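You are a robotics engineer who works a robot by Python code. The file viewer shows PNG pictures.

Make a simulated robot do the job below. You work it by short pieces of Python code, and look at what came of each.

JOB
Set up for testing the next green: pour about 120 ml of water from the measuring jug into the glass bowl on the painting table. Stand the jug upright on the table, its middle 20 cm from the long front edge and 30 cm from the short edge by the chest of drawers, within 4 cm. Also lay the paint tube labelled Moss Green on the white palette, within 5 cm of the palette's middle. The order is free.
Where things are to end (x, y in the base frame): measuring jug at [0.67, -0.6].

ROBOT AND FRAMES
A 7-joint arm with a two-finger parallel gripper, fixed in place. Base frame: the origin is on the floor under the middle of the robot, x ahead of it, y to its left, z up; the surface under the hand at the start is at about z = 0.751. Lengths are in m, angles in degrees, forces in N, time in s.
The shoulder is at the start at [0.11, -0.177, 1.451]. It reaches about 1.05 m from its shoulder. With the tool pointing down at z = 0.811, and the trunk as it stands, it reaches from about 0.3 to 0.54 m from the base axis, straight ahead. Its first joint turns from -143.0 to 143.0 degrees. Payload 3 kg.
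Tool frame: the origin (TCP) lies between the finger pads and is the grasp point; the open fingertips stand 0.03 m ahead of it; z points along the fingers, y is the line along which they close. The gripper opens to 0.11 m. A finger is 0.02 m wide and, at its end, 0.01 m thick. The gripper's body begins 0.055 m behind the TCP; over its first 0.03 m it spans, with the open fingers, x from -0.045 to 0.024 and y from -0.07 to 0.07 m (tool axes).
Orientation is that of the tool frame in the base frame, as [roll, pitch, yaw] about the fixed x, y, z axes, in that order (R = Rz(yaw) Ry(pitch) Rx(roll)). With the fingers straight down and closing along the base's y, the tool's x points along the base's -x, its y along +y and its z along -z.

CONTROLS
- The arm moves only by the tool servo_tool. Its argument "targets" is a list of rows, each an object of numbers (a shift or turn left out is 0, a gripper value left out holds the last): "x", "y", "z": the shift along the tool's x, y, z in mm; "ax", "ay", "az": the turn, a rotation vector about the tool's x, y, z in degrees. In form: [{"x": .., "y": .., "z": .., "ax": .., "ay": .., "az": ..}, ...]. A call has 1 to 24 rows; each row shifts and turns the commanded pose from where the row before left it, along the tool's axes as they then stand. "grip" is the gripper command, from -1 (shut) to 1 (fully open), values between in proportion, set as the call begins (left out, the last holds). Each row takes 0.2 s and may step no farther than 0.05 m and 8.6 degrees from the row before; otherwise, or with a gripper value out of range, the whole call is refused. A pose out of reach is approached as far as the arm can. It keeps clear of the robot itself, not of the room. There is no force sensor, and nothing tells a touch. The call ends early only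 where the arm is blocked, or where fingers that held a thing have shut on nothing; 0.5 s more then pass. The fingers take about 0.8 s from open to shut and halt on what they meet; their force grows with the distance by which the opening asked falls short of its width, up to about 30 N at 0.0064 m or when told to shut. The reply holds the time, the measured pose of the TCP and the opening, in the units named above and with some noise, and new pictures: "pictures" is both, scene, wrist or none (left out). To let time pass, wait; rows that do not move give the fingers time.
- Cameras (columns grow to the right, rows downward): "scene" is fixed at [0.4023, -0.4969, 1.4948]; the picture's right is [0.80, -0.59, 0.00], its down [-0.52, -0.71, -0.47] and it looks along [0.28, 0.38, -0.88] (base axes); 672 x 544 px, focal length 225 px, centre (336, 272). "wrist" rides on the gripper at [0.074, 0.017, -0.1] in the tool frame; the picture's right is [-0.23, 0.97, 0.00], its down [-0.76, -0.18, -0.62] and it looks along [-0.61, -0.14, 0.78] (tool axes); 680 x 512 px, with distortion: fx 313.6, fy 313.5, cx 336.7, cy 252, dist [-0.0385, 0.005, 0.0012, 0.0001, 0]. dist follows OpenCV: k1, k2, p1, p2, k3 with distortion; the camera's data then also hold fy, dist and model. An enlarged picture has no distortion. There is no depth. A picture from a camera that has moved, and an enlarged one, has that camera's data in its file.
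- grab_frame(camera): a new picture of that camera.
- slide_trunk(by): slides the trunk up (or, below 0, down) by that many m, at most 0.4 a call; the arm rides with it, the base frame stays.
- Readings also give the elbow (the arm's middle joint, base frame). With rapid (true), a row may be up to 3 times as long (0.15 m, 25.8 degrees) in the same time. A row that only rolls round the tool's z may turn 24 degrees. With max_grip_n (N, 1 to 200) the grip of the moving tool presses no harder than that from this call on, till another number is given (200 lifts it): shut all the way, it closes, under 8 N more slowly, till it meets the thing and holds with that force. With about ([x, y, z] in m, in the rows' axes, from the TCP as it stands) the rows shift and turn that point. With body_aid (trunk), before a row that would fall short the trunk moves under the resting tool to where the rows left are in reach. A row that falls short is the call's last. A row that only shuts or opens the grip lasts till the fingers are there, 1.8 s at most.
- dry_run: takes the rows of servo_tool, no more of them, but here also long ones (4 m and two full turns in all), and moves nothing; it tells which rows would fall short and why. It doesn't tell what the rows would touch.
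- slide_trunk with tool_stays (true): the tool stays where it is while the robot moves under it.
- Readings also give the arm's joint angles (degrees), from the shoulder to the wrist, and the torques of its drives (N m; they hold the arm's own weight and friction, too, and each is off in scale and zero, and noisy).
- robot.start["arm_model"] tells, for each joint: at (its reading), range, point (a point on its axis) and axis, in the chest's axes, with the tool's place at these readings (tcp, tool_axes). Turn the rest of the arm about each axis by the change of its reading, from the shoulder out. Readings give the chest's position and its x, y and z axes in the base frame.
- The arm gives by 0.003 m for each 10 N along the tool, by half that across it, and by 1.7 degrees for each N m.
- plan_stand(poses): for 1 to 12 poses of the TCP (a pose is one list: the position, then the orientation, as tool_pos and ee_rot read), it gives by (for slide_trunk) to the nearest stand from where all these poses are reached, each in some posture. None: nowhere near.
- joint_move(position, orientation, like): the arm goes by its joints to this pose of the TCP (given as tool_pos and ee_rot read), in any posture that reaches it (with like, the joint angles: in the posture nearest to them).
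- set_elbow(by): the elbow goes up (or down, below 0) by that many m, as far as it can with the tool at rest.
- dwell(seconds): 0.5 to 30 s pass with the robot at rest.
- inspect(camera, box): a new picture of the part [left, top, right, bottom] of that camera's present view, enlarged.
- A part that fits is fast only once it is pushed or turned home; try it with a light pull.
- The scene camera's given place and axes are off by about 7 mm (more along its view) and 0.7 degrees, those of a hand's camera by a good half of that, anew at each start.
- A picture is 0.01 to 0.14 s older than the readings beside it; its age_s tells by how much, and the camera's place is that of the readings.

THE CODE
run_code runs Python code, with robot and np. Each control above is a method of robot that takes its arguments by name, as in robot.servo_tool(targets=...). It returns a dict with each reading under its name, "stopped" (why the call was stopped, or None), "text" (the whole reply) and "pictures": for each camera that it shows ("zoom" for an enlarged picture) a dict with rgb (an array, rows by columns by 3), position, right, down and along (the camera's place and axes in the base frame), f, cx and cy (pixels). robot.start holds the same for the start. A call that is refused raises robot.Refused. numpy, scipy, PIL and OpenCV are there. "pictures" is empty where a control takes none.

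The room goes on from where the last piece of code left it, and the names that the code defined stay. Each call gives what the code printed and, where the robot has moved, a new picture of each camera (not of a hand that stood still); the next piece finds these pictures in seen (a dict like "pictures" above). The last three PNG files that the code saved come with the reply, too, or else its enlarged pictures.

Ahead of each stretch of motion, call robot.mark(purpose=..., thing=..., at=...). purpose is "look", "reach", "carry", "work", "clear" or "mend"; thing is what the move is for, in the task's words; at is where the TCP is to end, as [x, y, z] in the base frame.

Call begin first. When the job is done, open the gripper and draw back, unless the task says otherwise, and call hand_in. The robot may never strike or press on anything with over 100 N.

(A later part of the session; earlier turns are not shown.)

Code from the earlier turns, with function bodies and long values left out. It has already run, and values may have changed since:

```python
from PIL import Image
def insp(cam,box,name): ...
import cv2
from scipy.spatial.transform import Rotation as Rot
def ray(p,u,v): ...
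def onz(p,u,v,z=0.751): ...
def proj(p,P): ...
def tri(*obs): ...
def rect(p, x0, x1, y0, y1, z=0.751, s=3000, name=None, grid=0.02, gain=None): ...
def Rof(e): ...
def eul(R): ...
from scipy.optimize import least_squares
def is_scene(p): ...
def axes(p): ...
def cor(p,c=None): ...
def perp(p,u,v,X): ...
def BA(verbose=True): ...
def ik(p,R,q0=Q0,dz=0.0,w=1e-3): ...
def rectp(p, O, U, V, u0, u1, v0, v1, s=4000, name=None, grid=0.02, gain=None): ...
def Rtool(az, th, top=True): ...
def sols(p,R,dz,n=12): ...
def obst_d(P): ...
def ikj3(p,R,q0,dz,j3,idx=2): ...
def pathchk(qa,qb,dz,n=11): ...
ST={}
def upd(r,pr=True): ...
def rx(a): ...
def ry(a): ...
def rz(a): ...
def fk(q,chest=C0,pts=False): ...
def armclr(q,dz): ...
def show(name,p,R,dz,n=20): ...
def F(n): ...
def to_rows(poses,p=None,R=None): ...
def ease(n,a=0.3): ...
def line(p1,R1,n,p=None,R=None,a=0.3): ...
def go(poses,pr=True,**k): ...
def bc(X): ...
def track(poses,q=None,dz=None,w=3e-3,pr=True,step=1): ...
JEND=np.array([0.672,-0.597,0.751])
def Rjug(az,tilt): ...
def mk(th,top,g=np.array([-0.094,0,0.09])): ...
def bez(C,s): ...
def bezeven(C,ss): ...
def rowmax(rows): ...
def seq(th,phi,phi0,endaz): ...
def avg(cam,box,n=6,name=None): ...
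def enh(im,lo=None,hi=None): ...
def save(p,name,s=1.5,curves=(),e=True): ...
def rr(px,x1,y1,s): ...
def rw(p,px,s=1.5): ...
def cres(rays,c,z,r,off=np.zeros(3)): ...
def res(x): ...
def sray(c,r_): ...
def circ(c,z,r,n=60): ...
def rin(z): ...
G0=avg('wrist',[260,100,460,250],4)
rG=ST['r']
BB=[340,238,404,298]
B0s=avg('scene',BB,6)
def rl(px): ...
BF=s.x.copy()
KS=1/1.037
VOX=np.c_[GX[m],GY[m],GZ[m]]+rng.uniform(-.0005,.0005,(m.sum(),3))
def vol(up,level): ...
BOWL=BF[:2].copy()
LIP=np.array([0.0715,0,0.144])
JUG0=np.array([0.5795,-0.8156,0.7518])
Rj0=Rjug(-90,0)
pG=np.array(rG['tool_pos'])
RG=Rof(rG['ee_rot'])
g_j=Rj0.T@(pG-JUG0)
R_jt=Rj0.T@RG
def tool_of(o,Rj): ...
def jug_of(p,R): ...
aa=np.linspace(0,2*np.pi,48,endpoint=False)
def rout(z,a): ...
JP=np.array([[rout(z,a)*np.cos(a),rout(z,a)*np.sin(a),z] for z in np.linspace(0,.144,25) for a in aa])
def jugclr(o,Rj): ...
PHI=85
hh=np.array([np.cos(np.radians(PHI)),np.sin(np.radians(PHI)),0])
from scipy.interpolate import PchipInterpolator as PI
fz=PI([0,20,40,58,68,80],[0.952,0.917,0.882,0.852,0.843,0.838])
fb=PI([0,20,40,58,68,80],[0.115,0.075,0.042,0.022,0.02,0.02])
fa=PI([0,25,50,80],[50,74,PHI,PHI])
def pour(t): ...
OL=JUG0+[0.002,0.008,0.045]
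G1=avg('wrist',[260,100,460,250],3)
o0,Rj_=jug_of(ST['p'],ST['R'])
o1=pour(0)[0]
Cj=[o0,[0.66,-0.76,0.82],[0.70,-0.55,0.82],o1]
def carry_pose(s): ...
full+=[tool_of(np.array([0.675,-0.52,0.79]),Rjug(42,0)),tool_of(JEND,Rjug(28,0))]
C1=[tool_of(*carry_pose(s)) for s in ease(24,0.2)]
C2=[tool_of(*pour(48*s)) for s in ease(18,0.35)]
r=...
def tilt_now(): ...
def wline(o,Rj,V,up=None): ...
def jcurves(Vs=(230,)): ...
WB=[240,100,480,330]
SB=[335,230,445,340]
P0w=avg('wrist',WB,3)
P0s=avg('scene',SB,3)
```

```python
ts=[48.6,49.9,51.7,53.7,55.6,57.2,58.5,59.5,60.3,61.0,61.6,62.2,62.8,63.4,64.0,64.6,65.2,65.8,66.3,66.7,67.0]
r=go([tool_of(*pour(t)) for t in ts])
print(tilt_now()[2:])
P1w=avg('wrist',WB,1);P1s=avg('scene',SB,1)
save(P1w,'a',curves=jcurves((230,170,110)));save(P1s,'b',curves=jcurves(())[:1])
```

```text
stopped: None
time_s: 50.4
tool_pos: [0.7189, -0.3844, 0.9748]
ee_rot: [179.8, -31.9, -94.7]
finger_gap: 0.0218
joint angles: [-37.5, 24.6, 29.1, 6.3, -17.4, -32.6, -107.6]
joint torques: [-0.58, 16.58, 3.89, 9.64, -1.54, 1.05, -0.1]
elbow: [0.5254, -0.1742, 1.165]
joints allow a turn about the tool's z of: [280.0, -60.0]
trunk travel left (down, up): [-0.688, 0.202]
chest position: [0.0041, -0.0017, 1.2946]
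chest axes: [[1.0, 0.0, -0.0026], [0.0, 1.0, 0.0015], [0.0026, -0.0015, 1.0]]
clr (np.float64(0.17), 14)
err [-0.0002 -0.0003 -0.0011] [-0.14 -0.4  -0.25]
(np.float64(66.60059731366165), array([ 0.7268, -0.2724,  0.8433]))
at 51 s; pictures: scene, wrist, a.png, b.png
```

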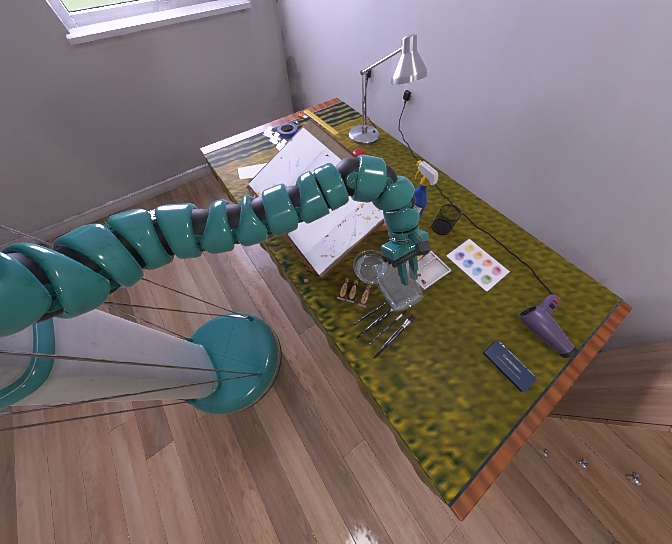

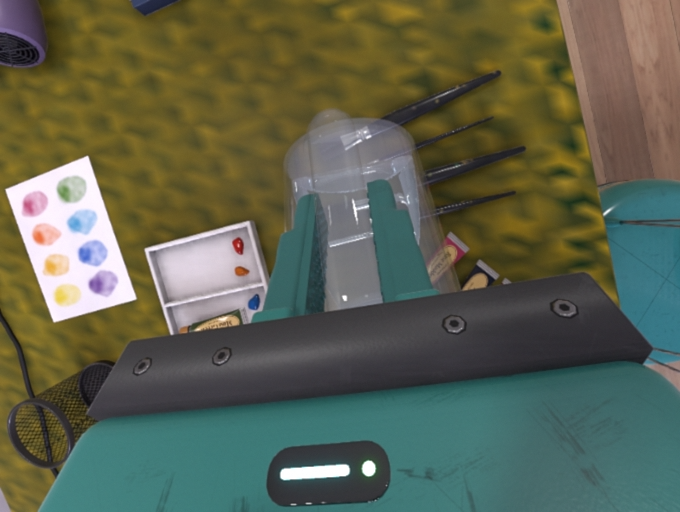

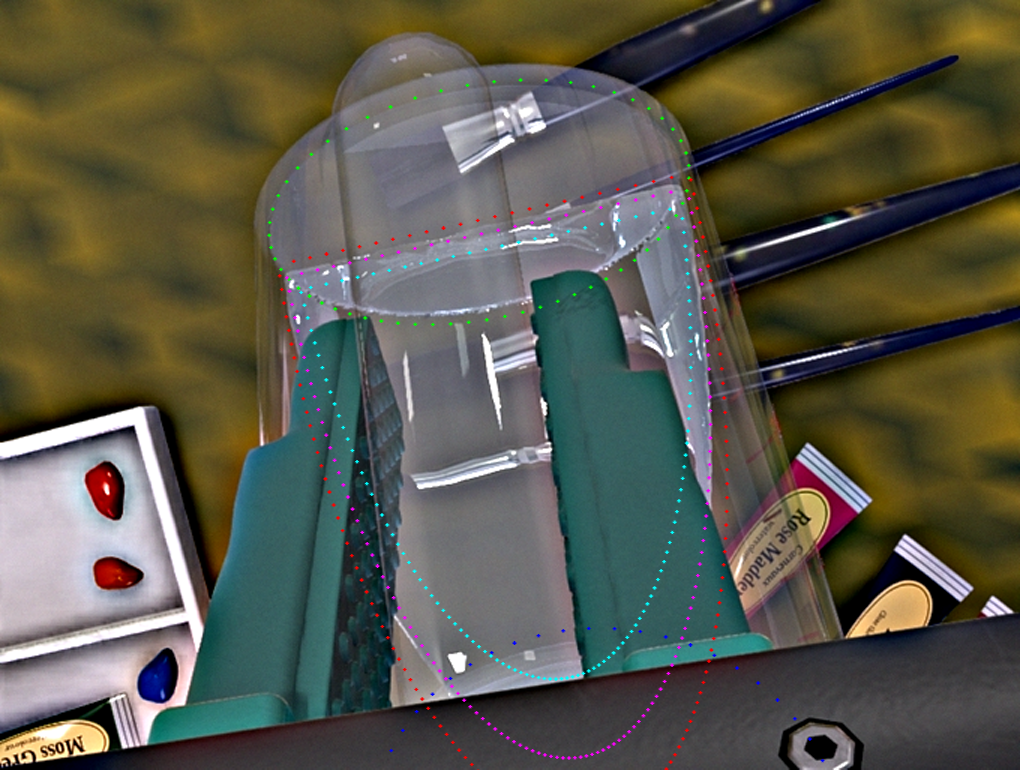

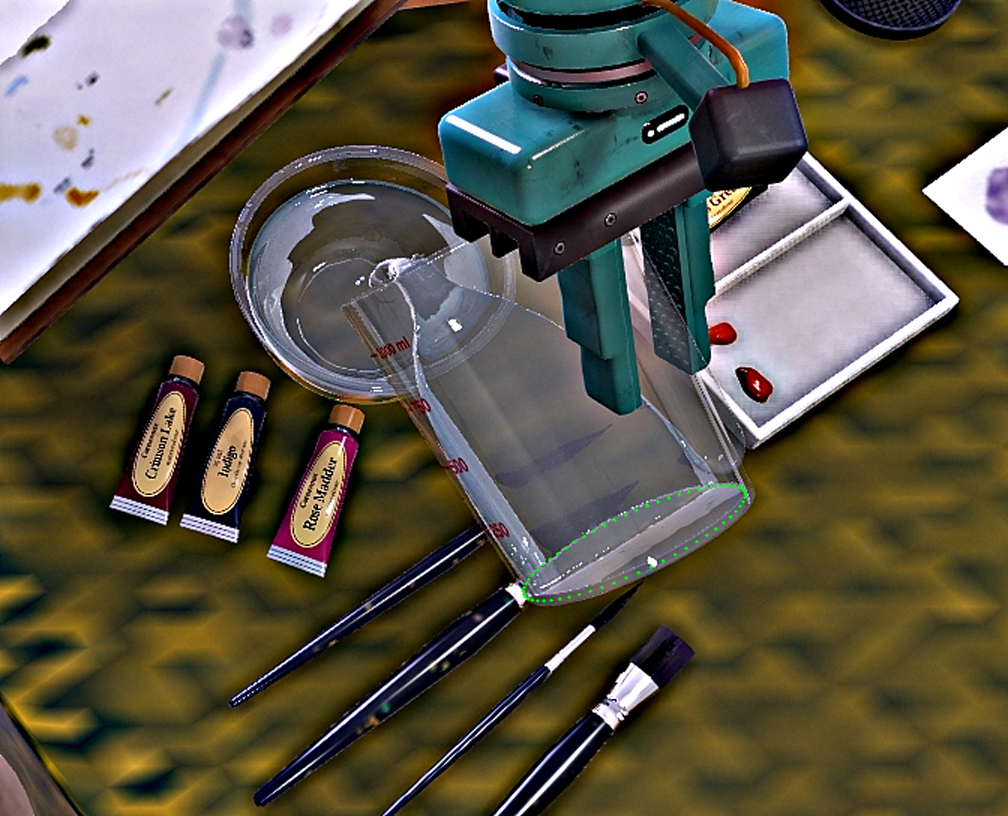

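```python
def camframe(p): 
    q=dict(p);q['position']=np.zeros(3);q['right'],q['down'],q['along']=np.eye(3);return q
c0=cor(G0);Ac=axes(c0);Rcj0=Ac.T@Rj0;tcj0=Ac.T@(JUG0+[0,0,.0005]-c0['position'])
def jcam(p,x=None):
    x=XJ if x is None else x
    Rcj=Rcj0@Rot.from_rotvec(x[3:6]).as_matrix();t=tcj0+x[:3]
    q=dict(p);q['position']=-Rcj.T@t;q['right'],q['down'],q['along']=Rcj;return q
pts={'wb':[(163,340),(248,234),(350,180),(482,147),(560,141),(660,152),(760,200)],'wt':[(164,560),(275,440),(400,382),(520,359),(610,353),(720,360),(820,402),(853,460),(780,570),(450,666)]}
def rs(x):
    q=jcam(G0,x);R_=lambda k:[ray(q,(u+.5)/1.5-.5,(v+.5)/1.5-.5) for u,v in pts[k]]
    return np.r_[cres(R_('wb'),np.zeros(2),.0035,.0489),cres(R_('wt'),np.zeros(2),x[6],rin(x[6])-.0003),x[3:6]*0.05,x[:3]*0.05]
s=least_squares(rs,np.r_[np.zeros(6),.034]);XJ=s.x;print(XJ,np.abs(s.fun).max(),vol(np.array([0,0,1.]),XJ[6]))
def look(tag=''):
    w=avg('wrist',[275,130,435,230],1);sb=avg('scene',BB,1);sj=avg('scene',[360,250,430,320],1)
    a=rectp(jcam(w),[0,0,.0035],[0,1,0],[-1,0,0],-.06,.06,-.05,.02,s=8000,grid=0.01,gain=(60,2.2),name='a')
    rect(cor(sb),0.68,0.85,-0.32,-0.15,s=6000,name='rb',gain=(20,1.8))
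    return w,sb,sj
r=upd(robot.dwell(seconds=0.5),False);print(r['time_s'],tilt_now()[2:])
L2=look();save(L2[2],'c',curves=jcurves((170,140,110))[3:])
def chordV(X,t):
    up=np.array([-np.sin(np.radians(t)),0,np.cos(np.radians(t))]);return vol(up,up@[X,0,.0035])
for nm,p,uv,t in (('48',P0w,[(270,214),(470,168),(660,121)],47.9),('67',P1w,[(286,272),(480,229),(678,184)],66.6)):
    X=[onz(jcam(p),u/1.5,v/1.5,.0035) for u,v in uv];print(nm,np.array(X),chordV(np.mean(X,0)[0],t))
```

```text
[-0.0018 -0.0012  0.0013  0.0043 -0.0005  0.      0.0349] 0.0005247682136312633 236.4638379942141
54.2 (np.float64(66.90026400999395), array([ 0.728 , -0.2711,  0.8444]))
48 [[-0.0271 -0.0445  0.0035]
 [-0.0274 -0.0001  0.0035]
 [-0.0288  0.0396  0.0035]] 256.35969141755066
67 [[-0.0028 -0.0492  0.0035]
 [-0.0033 -0.0016  0.0035]
 [-0.0041  0.044   0.0035]] 244.32786885245903
at 54 s; pictures: scene, wrist, a.png, rb.png, c.png
```

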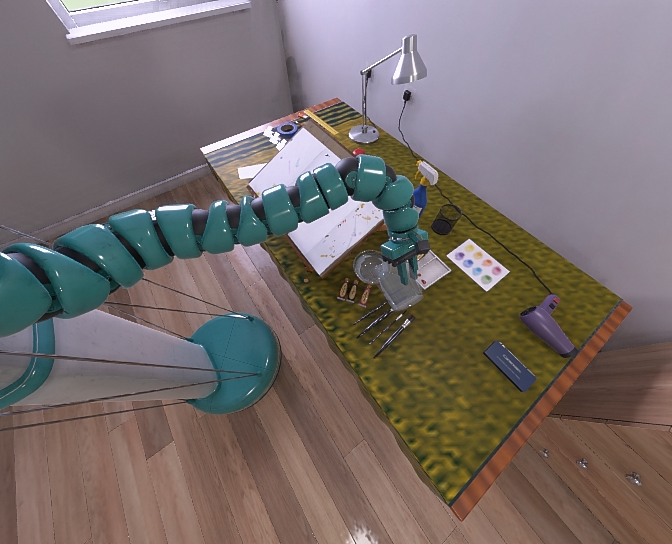

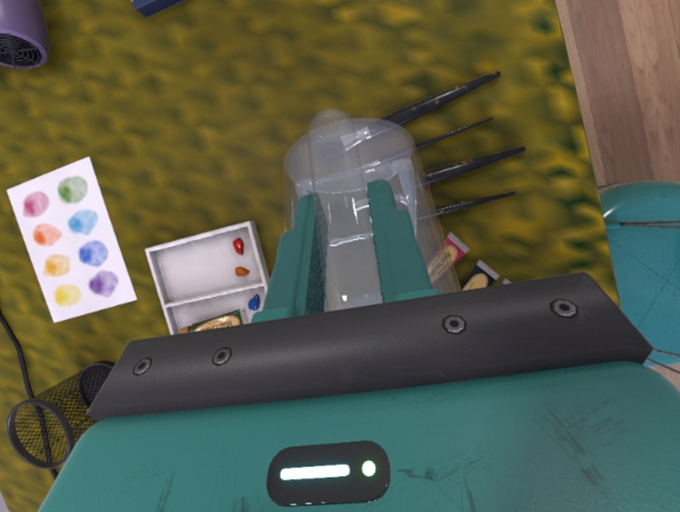

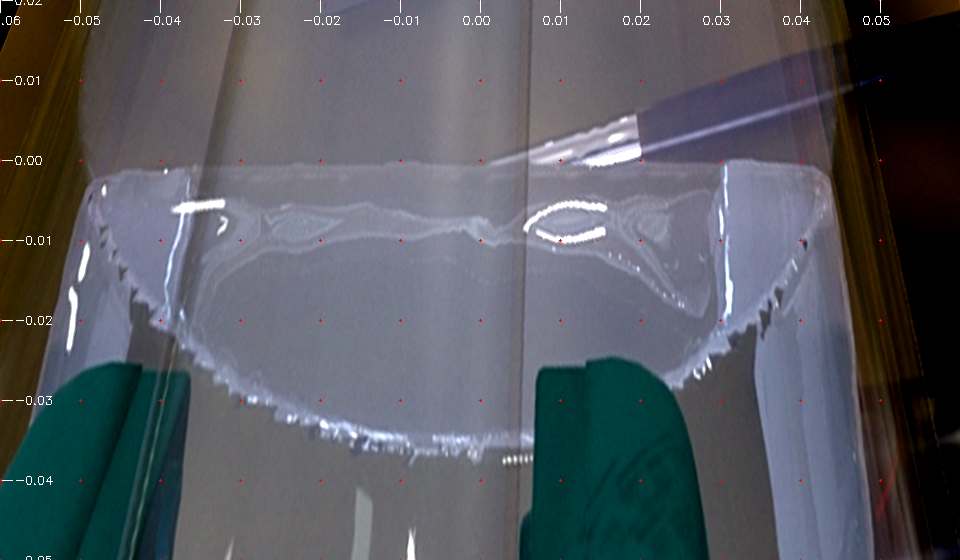

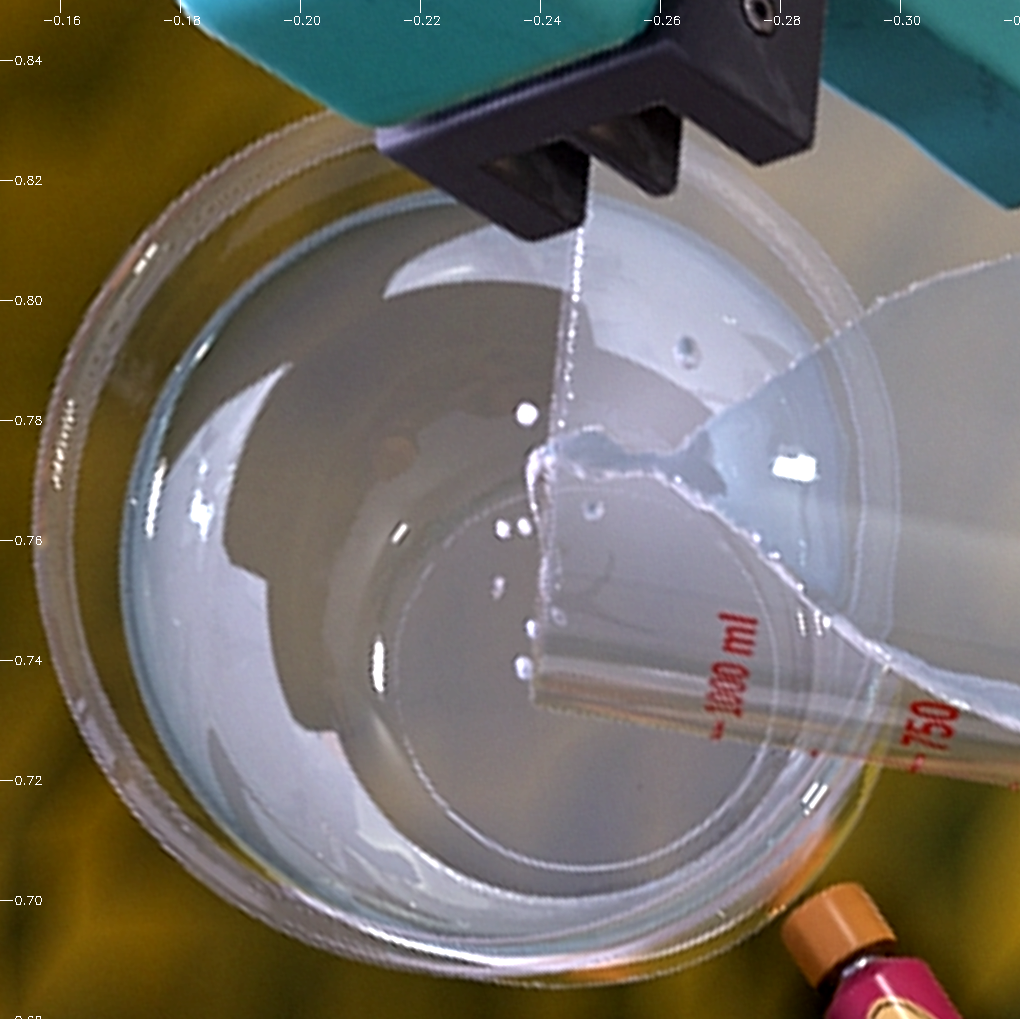

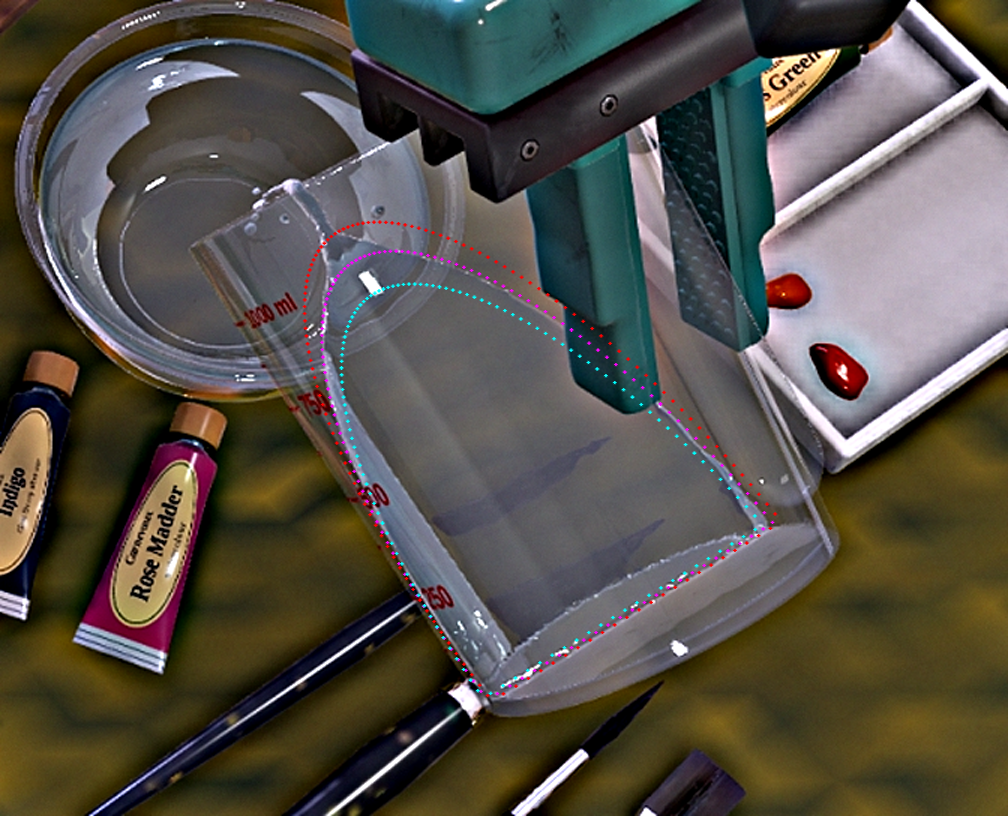

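```python
from scipy.ndimage import map_coordinates
def polar(p,c,r0=0.048,r1=0.078,a0=-10,a1=170,z=0.751):
    A,Rr=np.meshgrid(np.radians(np.arange(a0,a1,0.2)),np.arange(r1,r0,-0.0001))
    uv=proj(cor(p),np.c_[(c[0]+Rr*np.cos(A)).ravel(),(c[1]+Rr*np.sin(A)).ravel(),np.full(A.size,z)]).astype(np.float32)
    im=cv2.remap(p['rgb'],uv[:,0].reshape(A.shape),uv[:,1].reshape(A.shape),cv2.INTER_CUBIC)
    return np.clip((im.astype(float)-20)*1.8,0,255).astype(np.uint8)
def bowlV(px):
    s=least_squares(lambda x:cres(rr(px,.85,-.15,6000),BOWL,x[0],x[1]),[.8,.057]);return s.x,np.abs(s.fun).max()
b0=bowlV([(165,595),(524,237),(272,342),(205,760),(200,445),(380,268),(600,243),(300,880)]);b1=bowlV([(120,560),(150,415),(235,298),(330,228),(440,193),(160,725),(270,870),(600,198)])
def dV(b1): return np.pi*(b1[0][0]-b0[0][0])*((b0[0][1]+b1[0][1])/2)**2*1e6
print(b0,b1,dV(b1))
sb=avg('scene',BB,2);sj=avg('scene',[360,250,430,320],1)
rect(cor(sb),0.68,0.85,-0.32,-0.15,s=6000,name='rb',gain=(20,1.8))
cc=[0.7508,-0.2373]
Image.fromarray(np.vstack([polar(p,cc) for p in (B0s,L2[1],sb)])).save('a.png')
save(sj,'c',curves=jcurves((160,140,120))[3:])
```

```text
(array([0.7952, 0.0567]), np.float64(0.00016736231192151908)) (array([0.8054, 0.059 ]), np.float64(0.0004958263677102728)) 107.72496576078888
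at 58 s; pictures: rb.png, a.png, c.png
```

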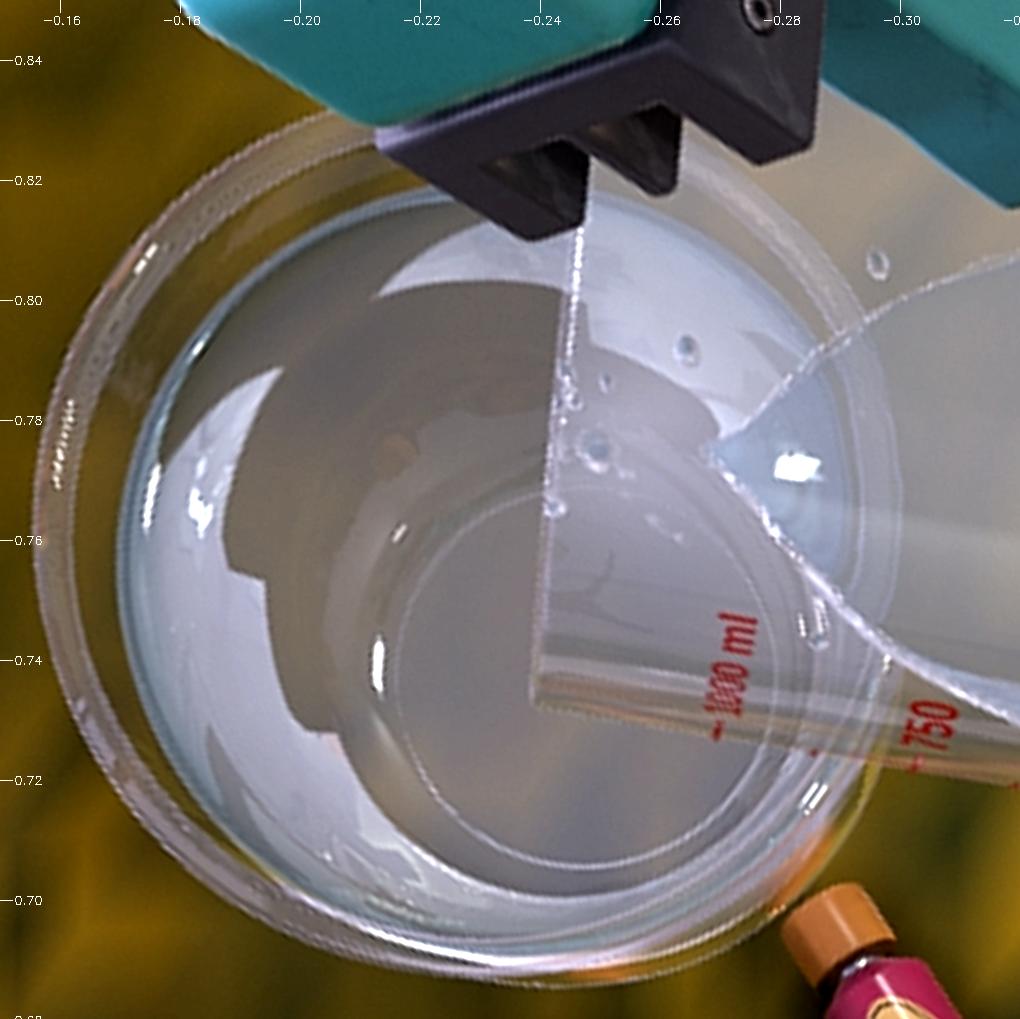

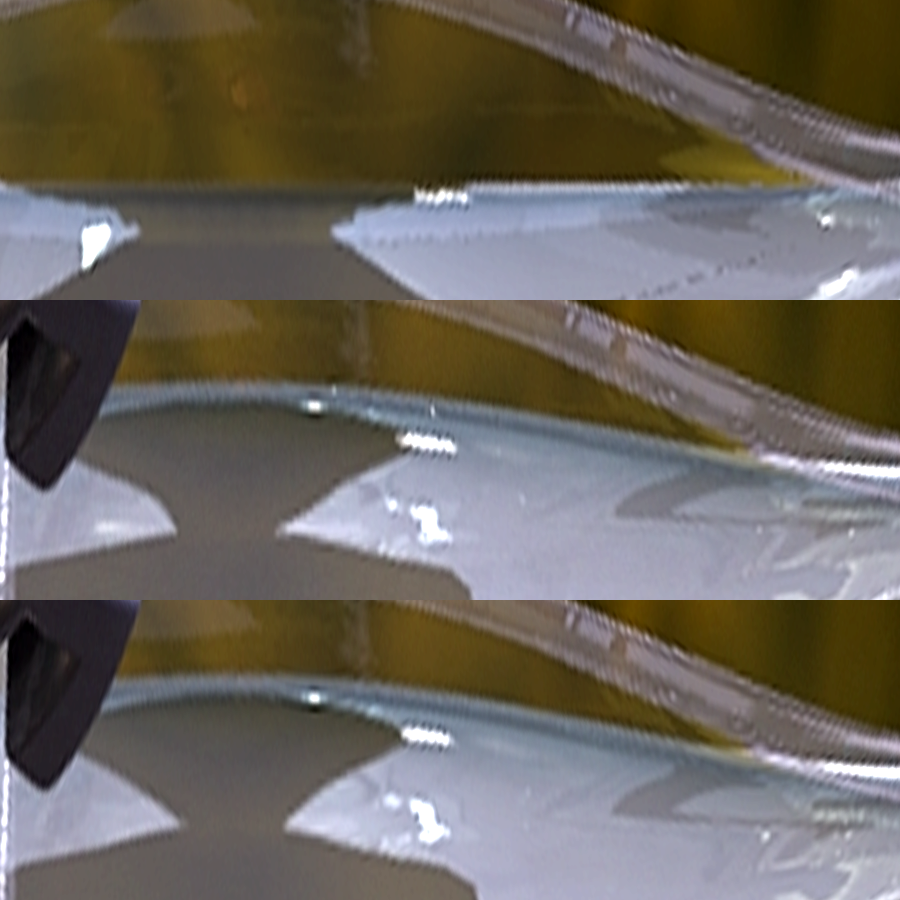

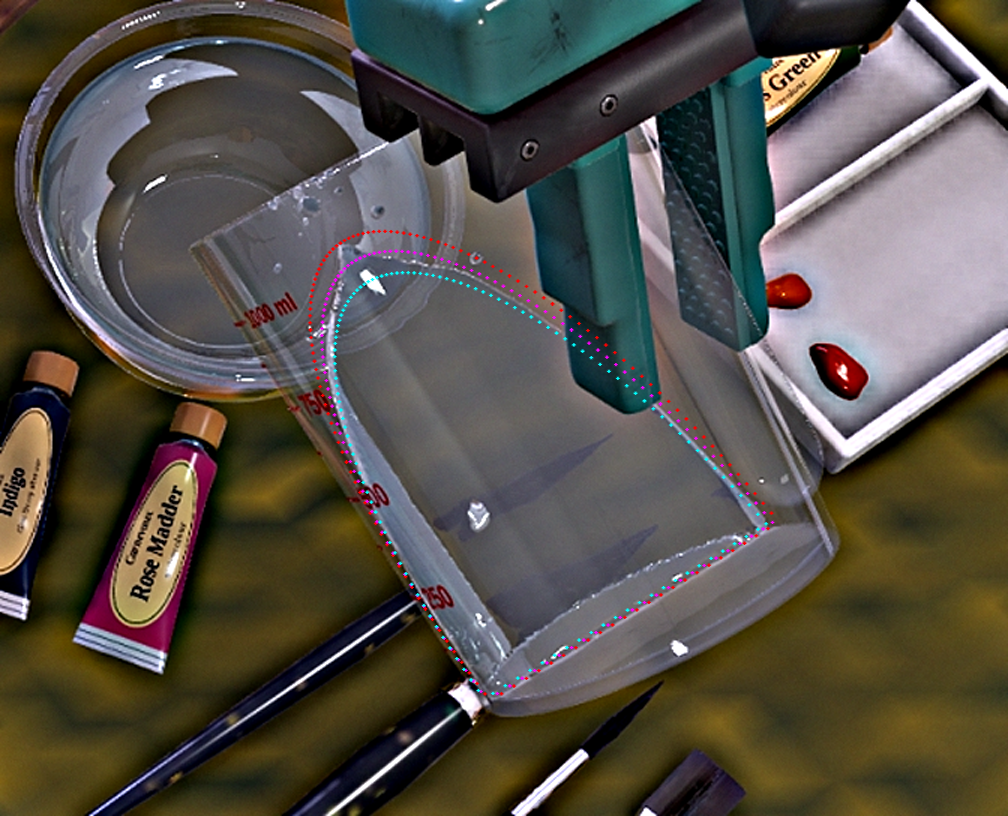

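```python
sb2=avg('scene',BB,4);sj2=avg('scene',[360,250,430,320],4);w2=avg('wrist',[260,100,460,250],4)
o,Rj,t,lip=tilt_now()
cvs=[(o+circ([0,0],.0005,.0503)@Rj.T,(0,255,0)),(o+JP[-48:]@Rj.T,(255,255,0))]
mk_=np.array([[rout(z,2)*np.cos(a),rout(z,2)*np.sin(a),z] for z in (.0367,.0674,.0959,.1225) for a in np.radians([-88,-80,-72])])
save(sj2,'c',curves=cvs+[(o+mk_@Rj.T,(0,255,255))])
Image.fromarray(np.hstack([enh(G0['rgb']),enh(w2['rgb'])])).save('b.png')
Image.fromarray(np.vstack([polar(p,cc,a0=-90,a1=150) for p in (B0s,P0s,P1s,sb2)])).save('a.png')
```

```text
at 61 s; pictures: c.png, b.png, a.png
```

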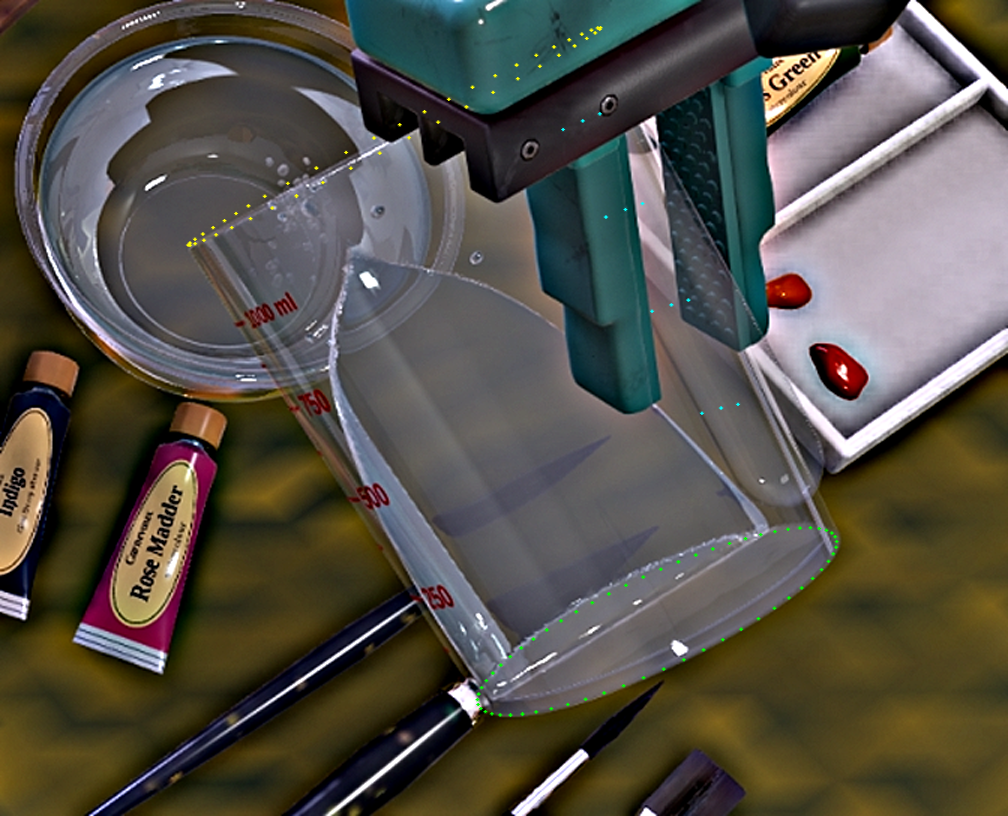

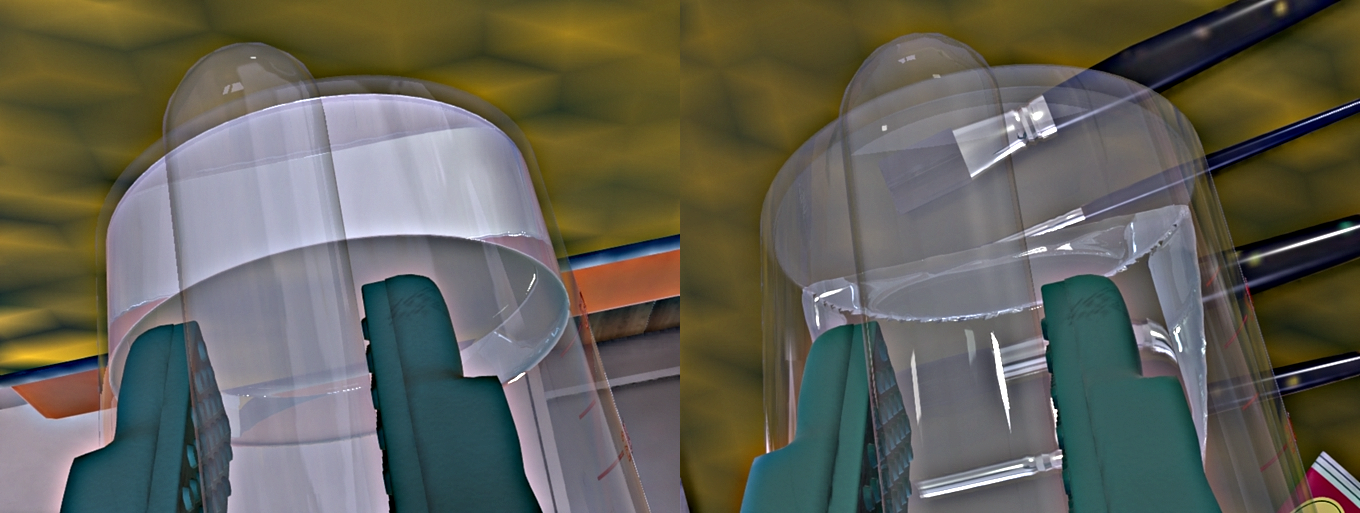

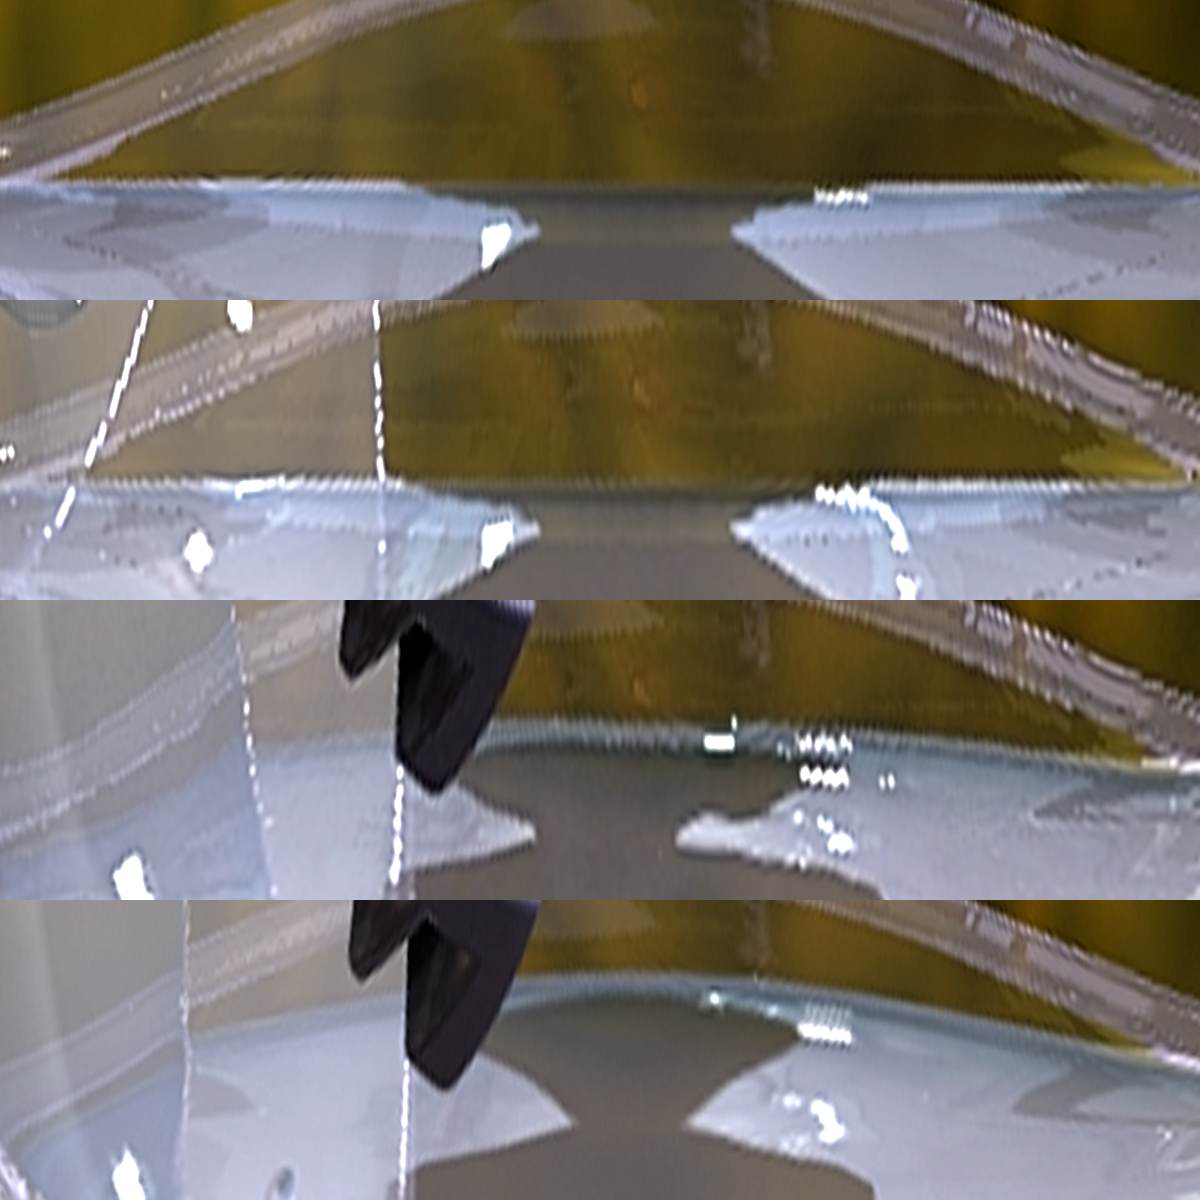

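```python
# rotation in the grip from the hand camera
ptsG=np.array([[-0.0905,0,0.023],[-0.0503,0,0.0005]]);q=jcam(G0)
for d in (1,1.5,2):
    Pn=(ptsG-g_j)@ry(np.radians(d)).T+g_j;print(d,(proj(q,Pn)-proj(q,ptsG))[:,1])
out=np.array([(335,400),(330,352),(430,270),(500,293),(555,326),(660,412),(720,472),(750,505),(640,603),(400,513),(450,595)])
from scipy.spatial import cKDTree
o,Rj,t,lip=tilt_now();csj=cor(sj2)
for d in (0,1,1.5,2):
    R2=Rj@ry(np.radians(d));o2=ST['p']-R2@g_j
    # align picture offset on the base outline and rim end
    base=proj(csj,o2+circ([0,0],.0005,.0503,720)@R2.T)*1.5;rim=proj(csj,o2+circ([0,0],.144,.0598,720)@R2.T)*1.5
    tb=cKDTree(base);tr=cKDTree(rim)
    so=least_squares(lambda x:np.r_[tb.query(np.array([(479,703),(520,714),(660,668),(790,593),(837,540)])-x)[0],tr.query(np.array([(190,248),(380,147)])-x)[0]],[.3,.3])
    best=[]
    for V in range(95,150,5):
        Wl=proj(csj,wline(o2,R2,V))*1.5+so.x
        best.append((round(float(np.sqrt(np.mean(cKDTree(Wl).query(out[:9])[0]**2))),1),V))
    print(d,so.x.round(1),np.abs(so.fun).max().round(1),sorted(best)[:3])
def polpts(ar):
    return [((-0.15-(cc[1]+(0.078-y*1e-4)*np.sin(np.radians(-90+x*.2))))*6000,(0.85-(cc[0]+(0.078-y*1e-4)*np.cos(np.radians(-90+x*.2))))*6000) for x,y in ar]
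b0=bowlV(polpts([(50,180),(200,179),(400,181),(650,183),(900,182),(1100,182)]))
b1=bowlV(polpts([(30,178),(200,135),(300,113),(400,95),(520,77),(650,72),(800,80),(950,105),(1100,141)]));print(b0,b1,dV(b1))
sb3=avg('scene',BB,2);Image.fromarray(np.vstack([polar(p,cc,a0=-90,a1=150) for p in (sb2,sb3)])).save('a.png');Image.fromarray(sb3['rgb']).save('b.png')
```

```text
1 [-6.2106 -9.0241]
1.5 [ -9.3069 -13.5517]
2 [-12.397  -18.0898]
0 [ 0.4 -1. ] 4.5 [(3.2, 125), (4.2, 120), (4.5, 130)]
1 [-4.4 -4.8] 2.3 [(3.7, 125), (4.1, 120), (5.4, 115)]
1.5 [-7.1 -6.6] 1.5 [(4.4, 120), (5.5, 125), (6.0, 115)]
2 [-9.9 -8.3] 2.0 [(5.9, 120), (6.5, 125), (6.6, 115)]
(array([0.7961, 0.0563]), np.float64(7.593246565939469e-05)) (array([0.807 , 0.0595]), np.float64(0.0005533347771117237)) 114.80005568781552
at 65 s; pictures: a.png, b.png
```

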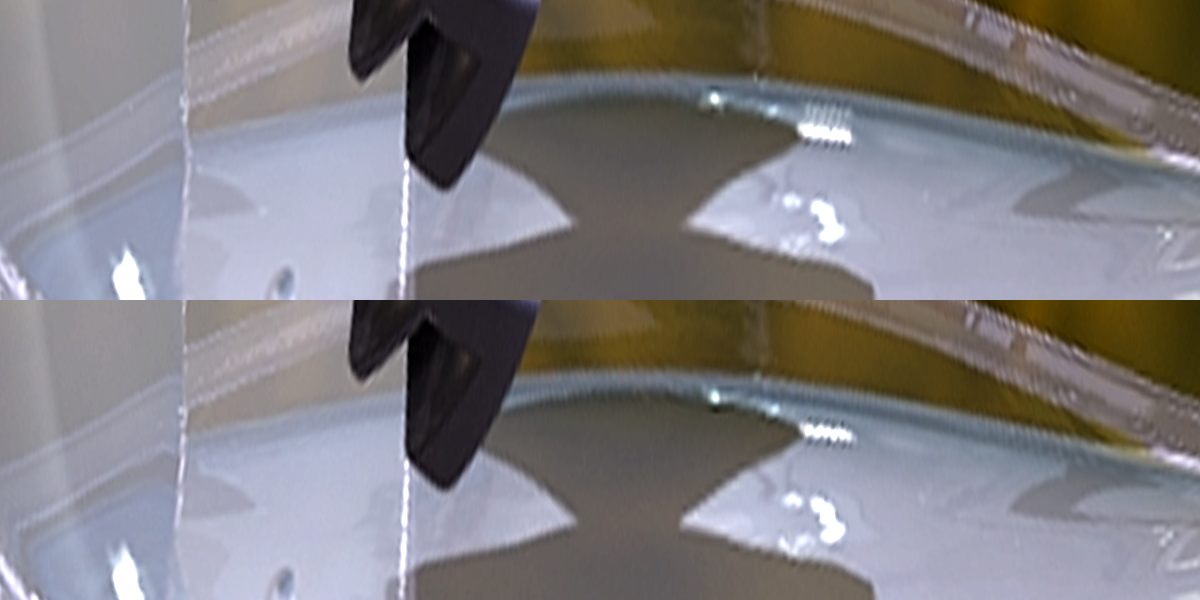

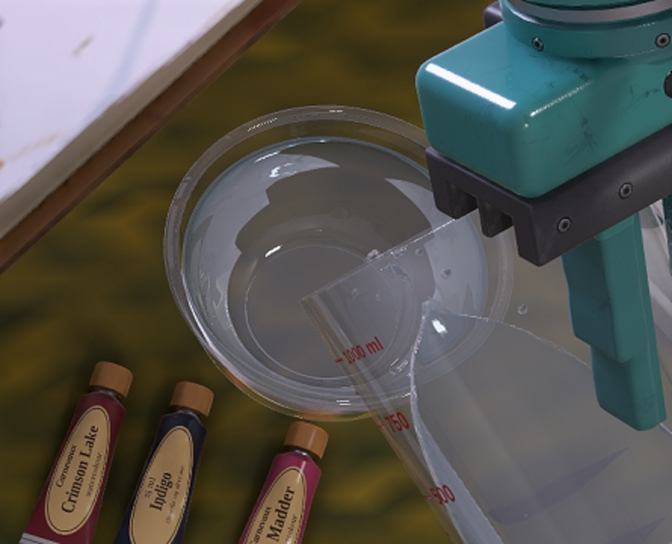

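```python
JEND=np.array([0.672,-0.598,0.7518]);EAZ=28
back=[tool_of(*pour(66.8-36.8*s)) for s in ease(12,0.3)]
oa=pour(30)[0];Ce=[oa,oa+[-0.012,-0.03,-0.003],JEND+[0,0.015,0.055],JEND+[0,0,0.014]]
ret=[]
for s in ease(18,0.3):
    ret.append(tool_of(bezeven(Ce,[s])[0][0],Rjug(float(fa(30))+(EAZ-float(fa(30)))*(1-(1-s)**1.5),30*max(0,1-s/0.75)**1.3)))
print(rowmax(to_rows(back+ret)),[jugclr(*jug_of(*p))[1] for p in ret[::3]])
t=robot.dry_run(targets=to_rows(back[2::3]+ret+[tool_of(JEND,Rjug(EAZ,0))]))['text'];print(t)
robot.mark(purpose='work',thing='measuring jug',at=[float(v) for v in back[-1][0]])
r=go(back,pr=False)
if t.startswith('every') and not r['stopped']:
    robot.mark(purpose='carry',thing='measuring jug',at=[float(v) for v in tool_of(JEND,Rjug(EAZ,0))[0]])
    r=go(ret)
w3=avg('wrist',[260,100,460,250],3);Image.fromarray(np.hstack([enh(G0['rgb']),enh(w3['rgb'])])).save('b.png')
print(tilt_now())
s3=avg('scene',[395,315,495,415],2);save(s3,'a',curves=jcurves((112,)))
sb4=avg('scene',BB,3);rect(cor(sb4),0.68,0.85,-0.32,-0.15,s=6000,name='rb',gain=(20,1.8))
```

```text
(np.float64(21.176854873699103), np.float64(6.332431699810962)) [np.float64(0.034), np.float64(0.037), np.float64(0.043), np.float64(0.045), np.float64(0.036), np.float64(0.019)]
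every row is in reach
err [-0.0016 -0.0013 -0.0006] [ 0.29  0.4  -0.13]
stopped: None
time_s: 75.1
tool_pos: [0.59, -0.6427, 0.8597]
ee_rot: [179.5, 34.5, -152.3]
finger_gap: 0.0218
joint angles: [27.0, 29.4, 20.9, -4.7, 36.3, -25.8, -107.3]
joint torques: [-1.32, 23.35, -0.72, 6.91, 1.86, -0.6, -0.11]
elbow: [0.3819, -0.535, 1.164]
joints allow a turn about the tool's z of: [280.0, -90.0]
trunk travel left (down, up): [-0.688, 0.202]
chest position: [0.0013, -0.0043, 1.2954]
chest axes: [[1.0, 0.0, -0.0019], [0.0, 1.0, 0.0033], [0.0019, -0.0033, 1.0]]
clr (np.float64(0.18), 14)
err [0.0004 0.0002 0.0007] [-0.43  0.2   0.25]
(array([ 0.6717, -0.5972,  0.7662]), array([[ 0.8826, -0.4701,  0.0071],
       [ 0.4701,  0.8826, -0.006 ],
       [-0.0035,  0.0086,  1.    ]]), np.float64(0.5328395004119497), array([ 0.7358, -0.5644,  0.9099]))
at 75 s; pictures: scene, wrist, b.png, a.png, rb.png
```

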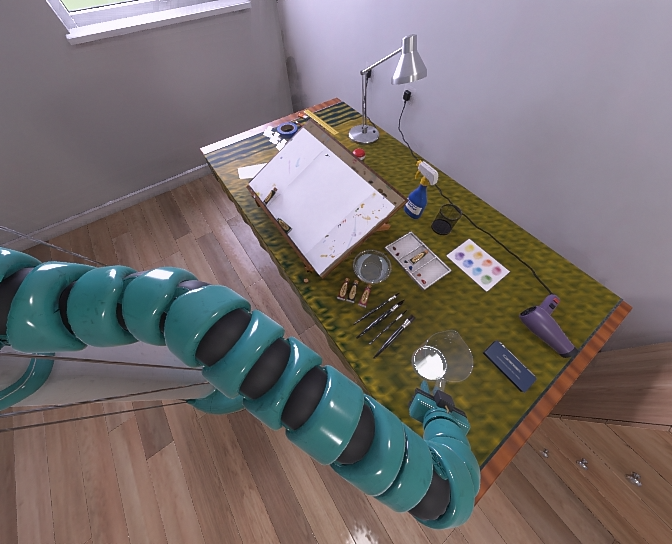

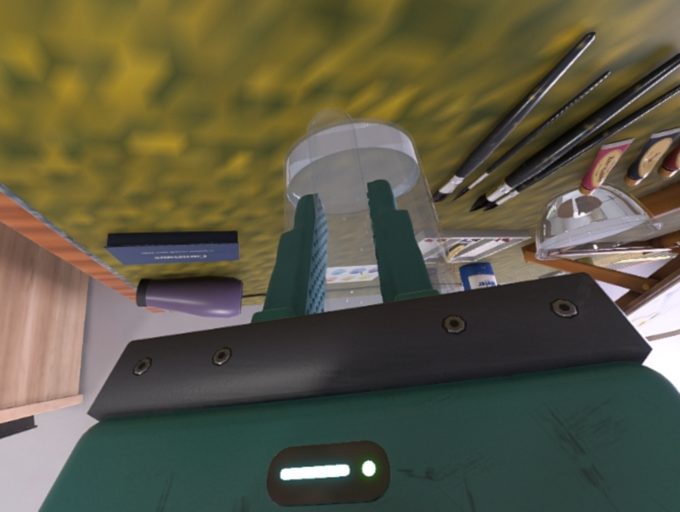

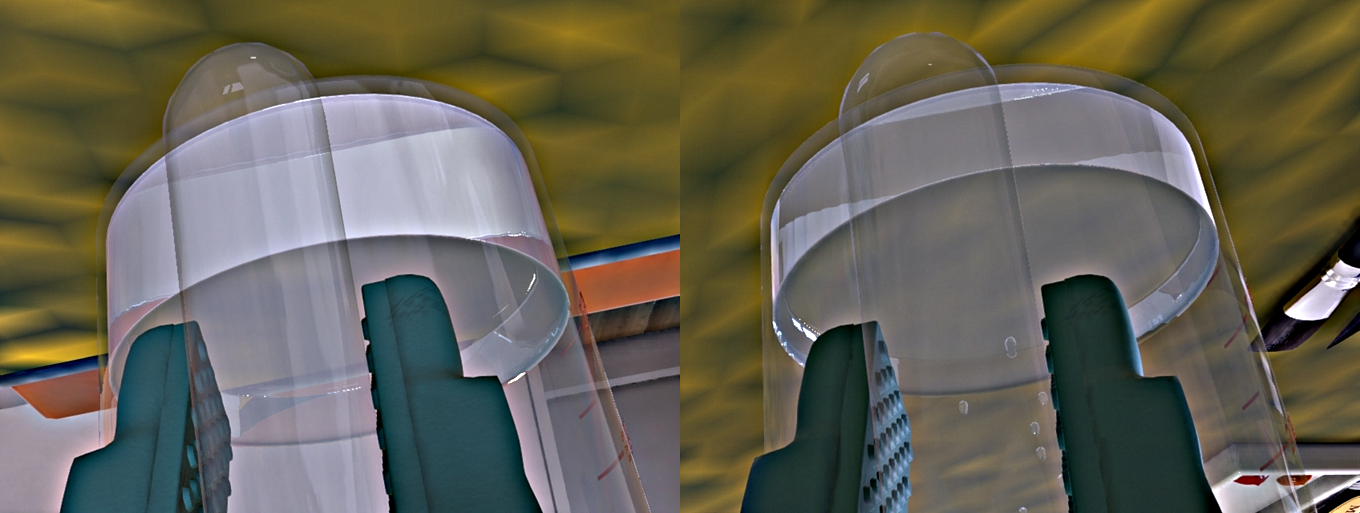

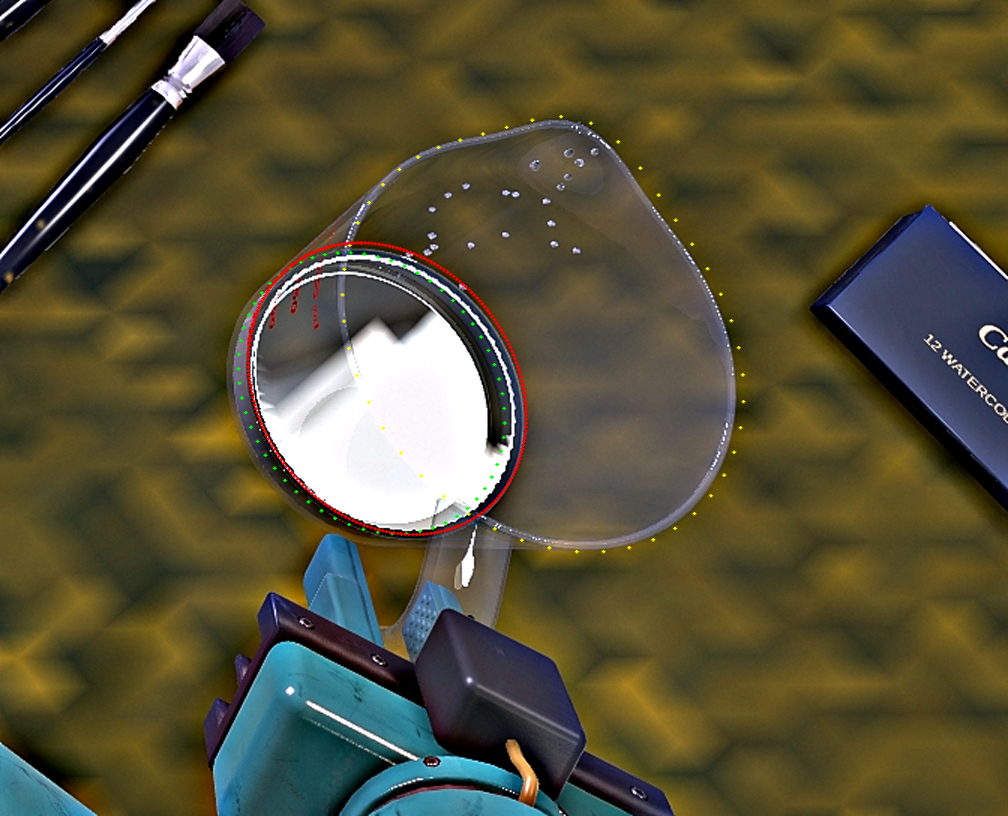

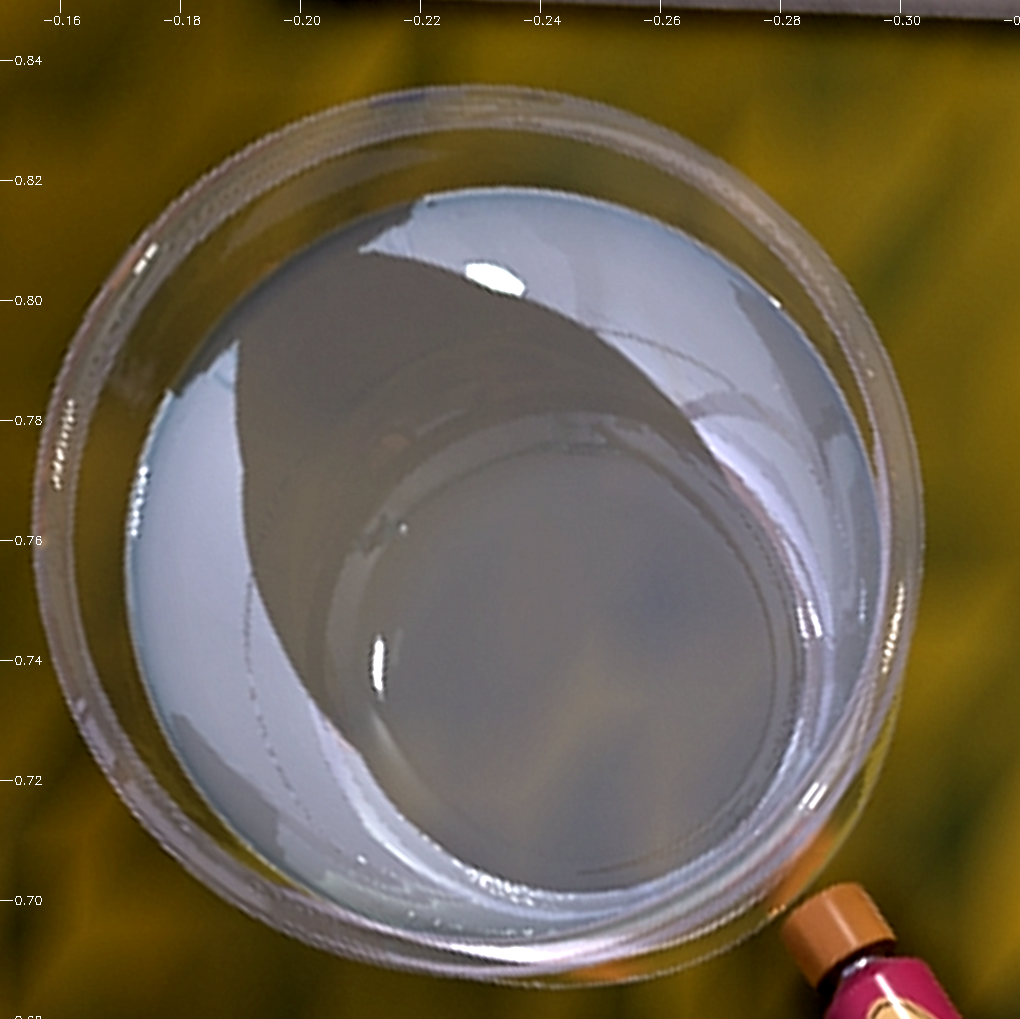

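```python
w3=avg('wrist',[260,100,460,250],4);save(w3,'b')
sb4=avg('scene',BB,4);Image.fromarray(np.vstack([polar(p,cc,a0=-90,a1=150) for p in (B0s,sb3,sb4)])).save('a.png')
wb3=avg('wrist',[520,170,680,280],4);save(wb3,'c')
```

```text
at 75 s; pictures: b.png, a.png, c.png
```

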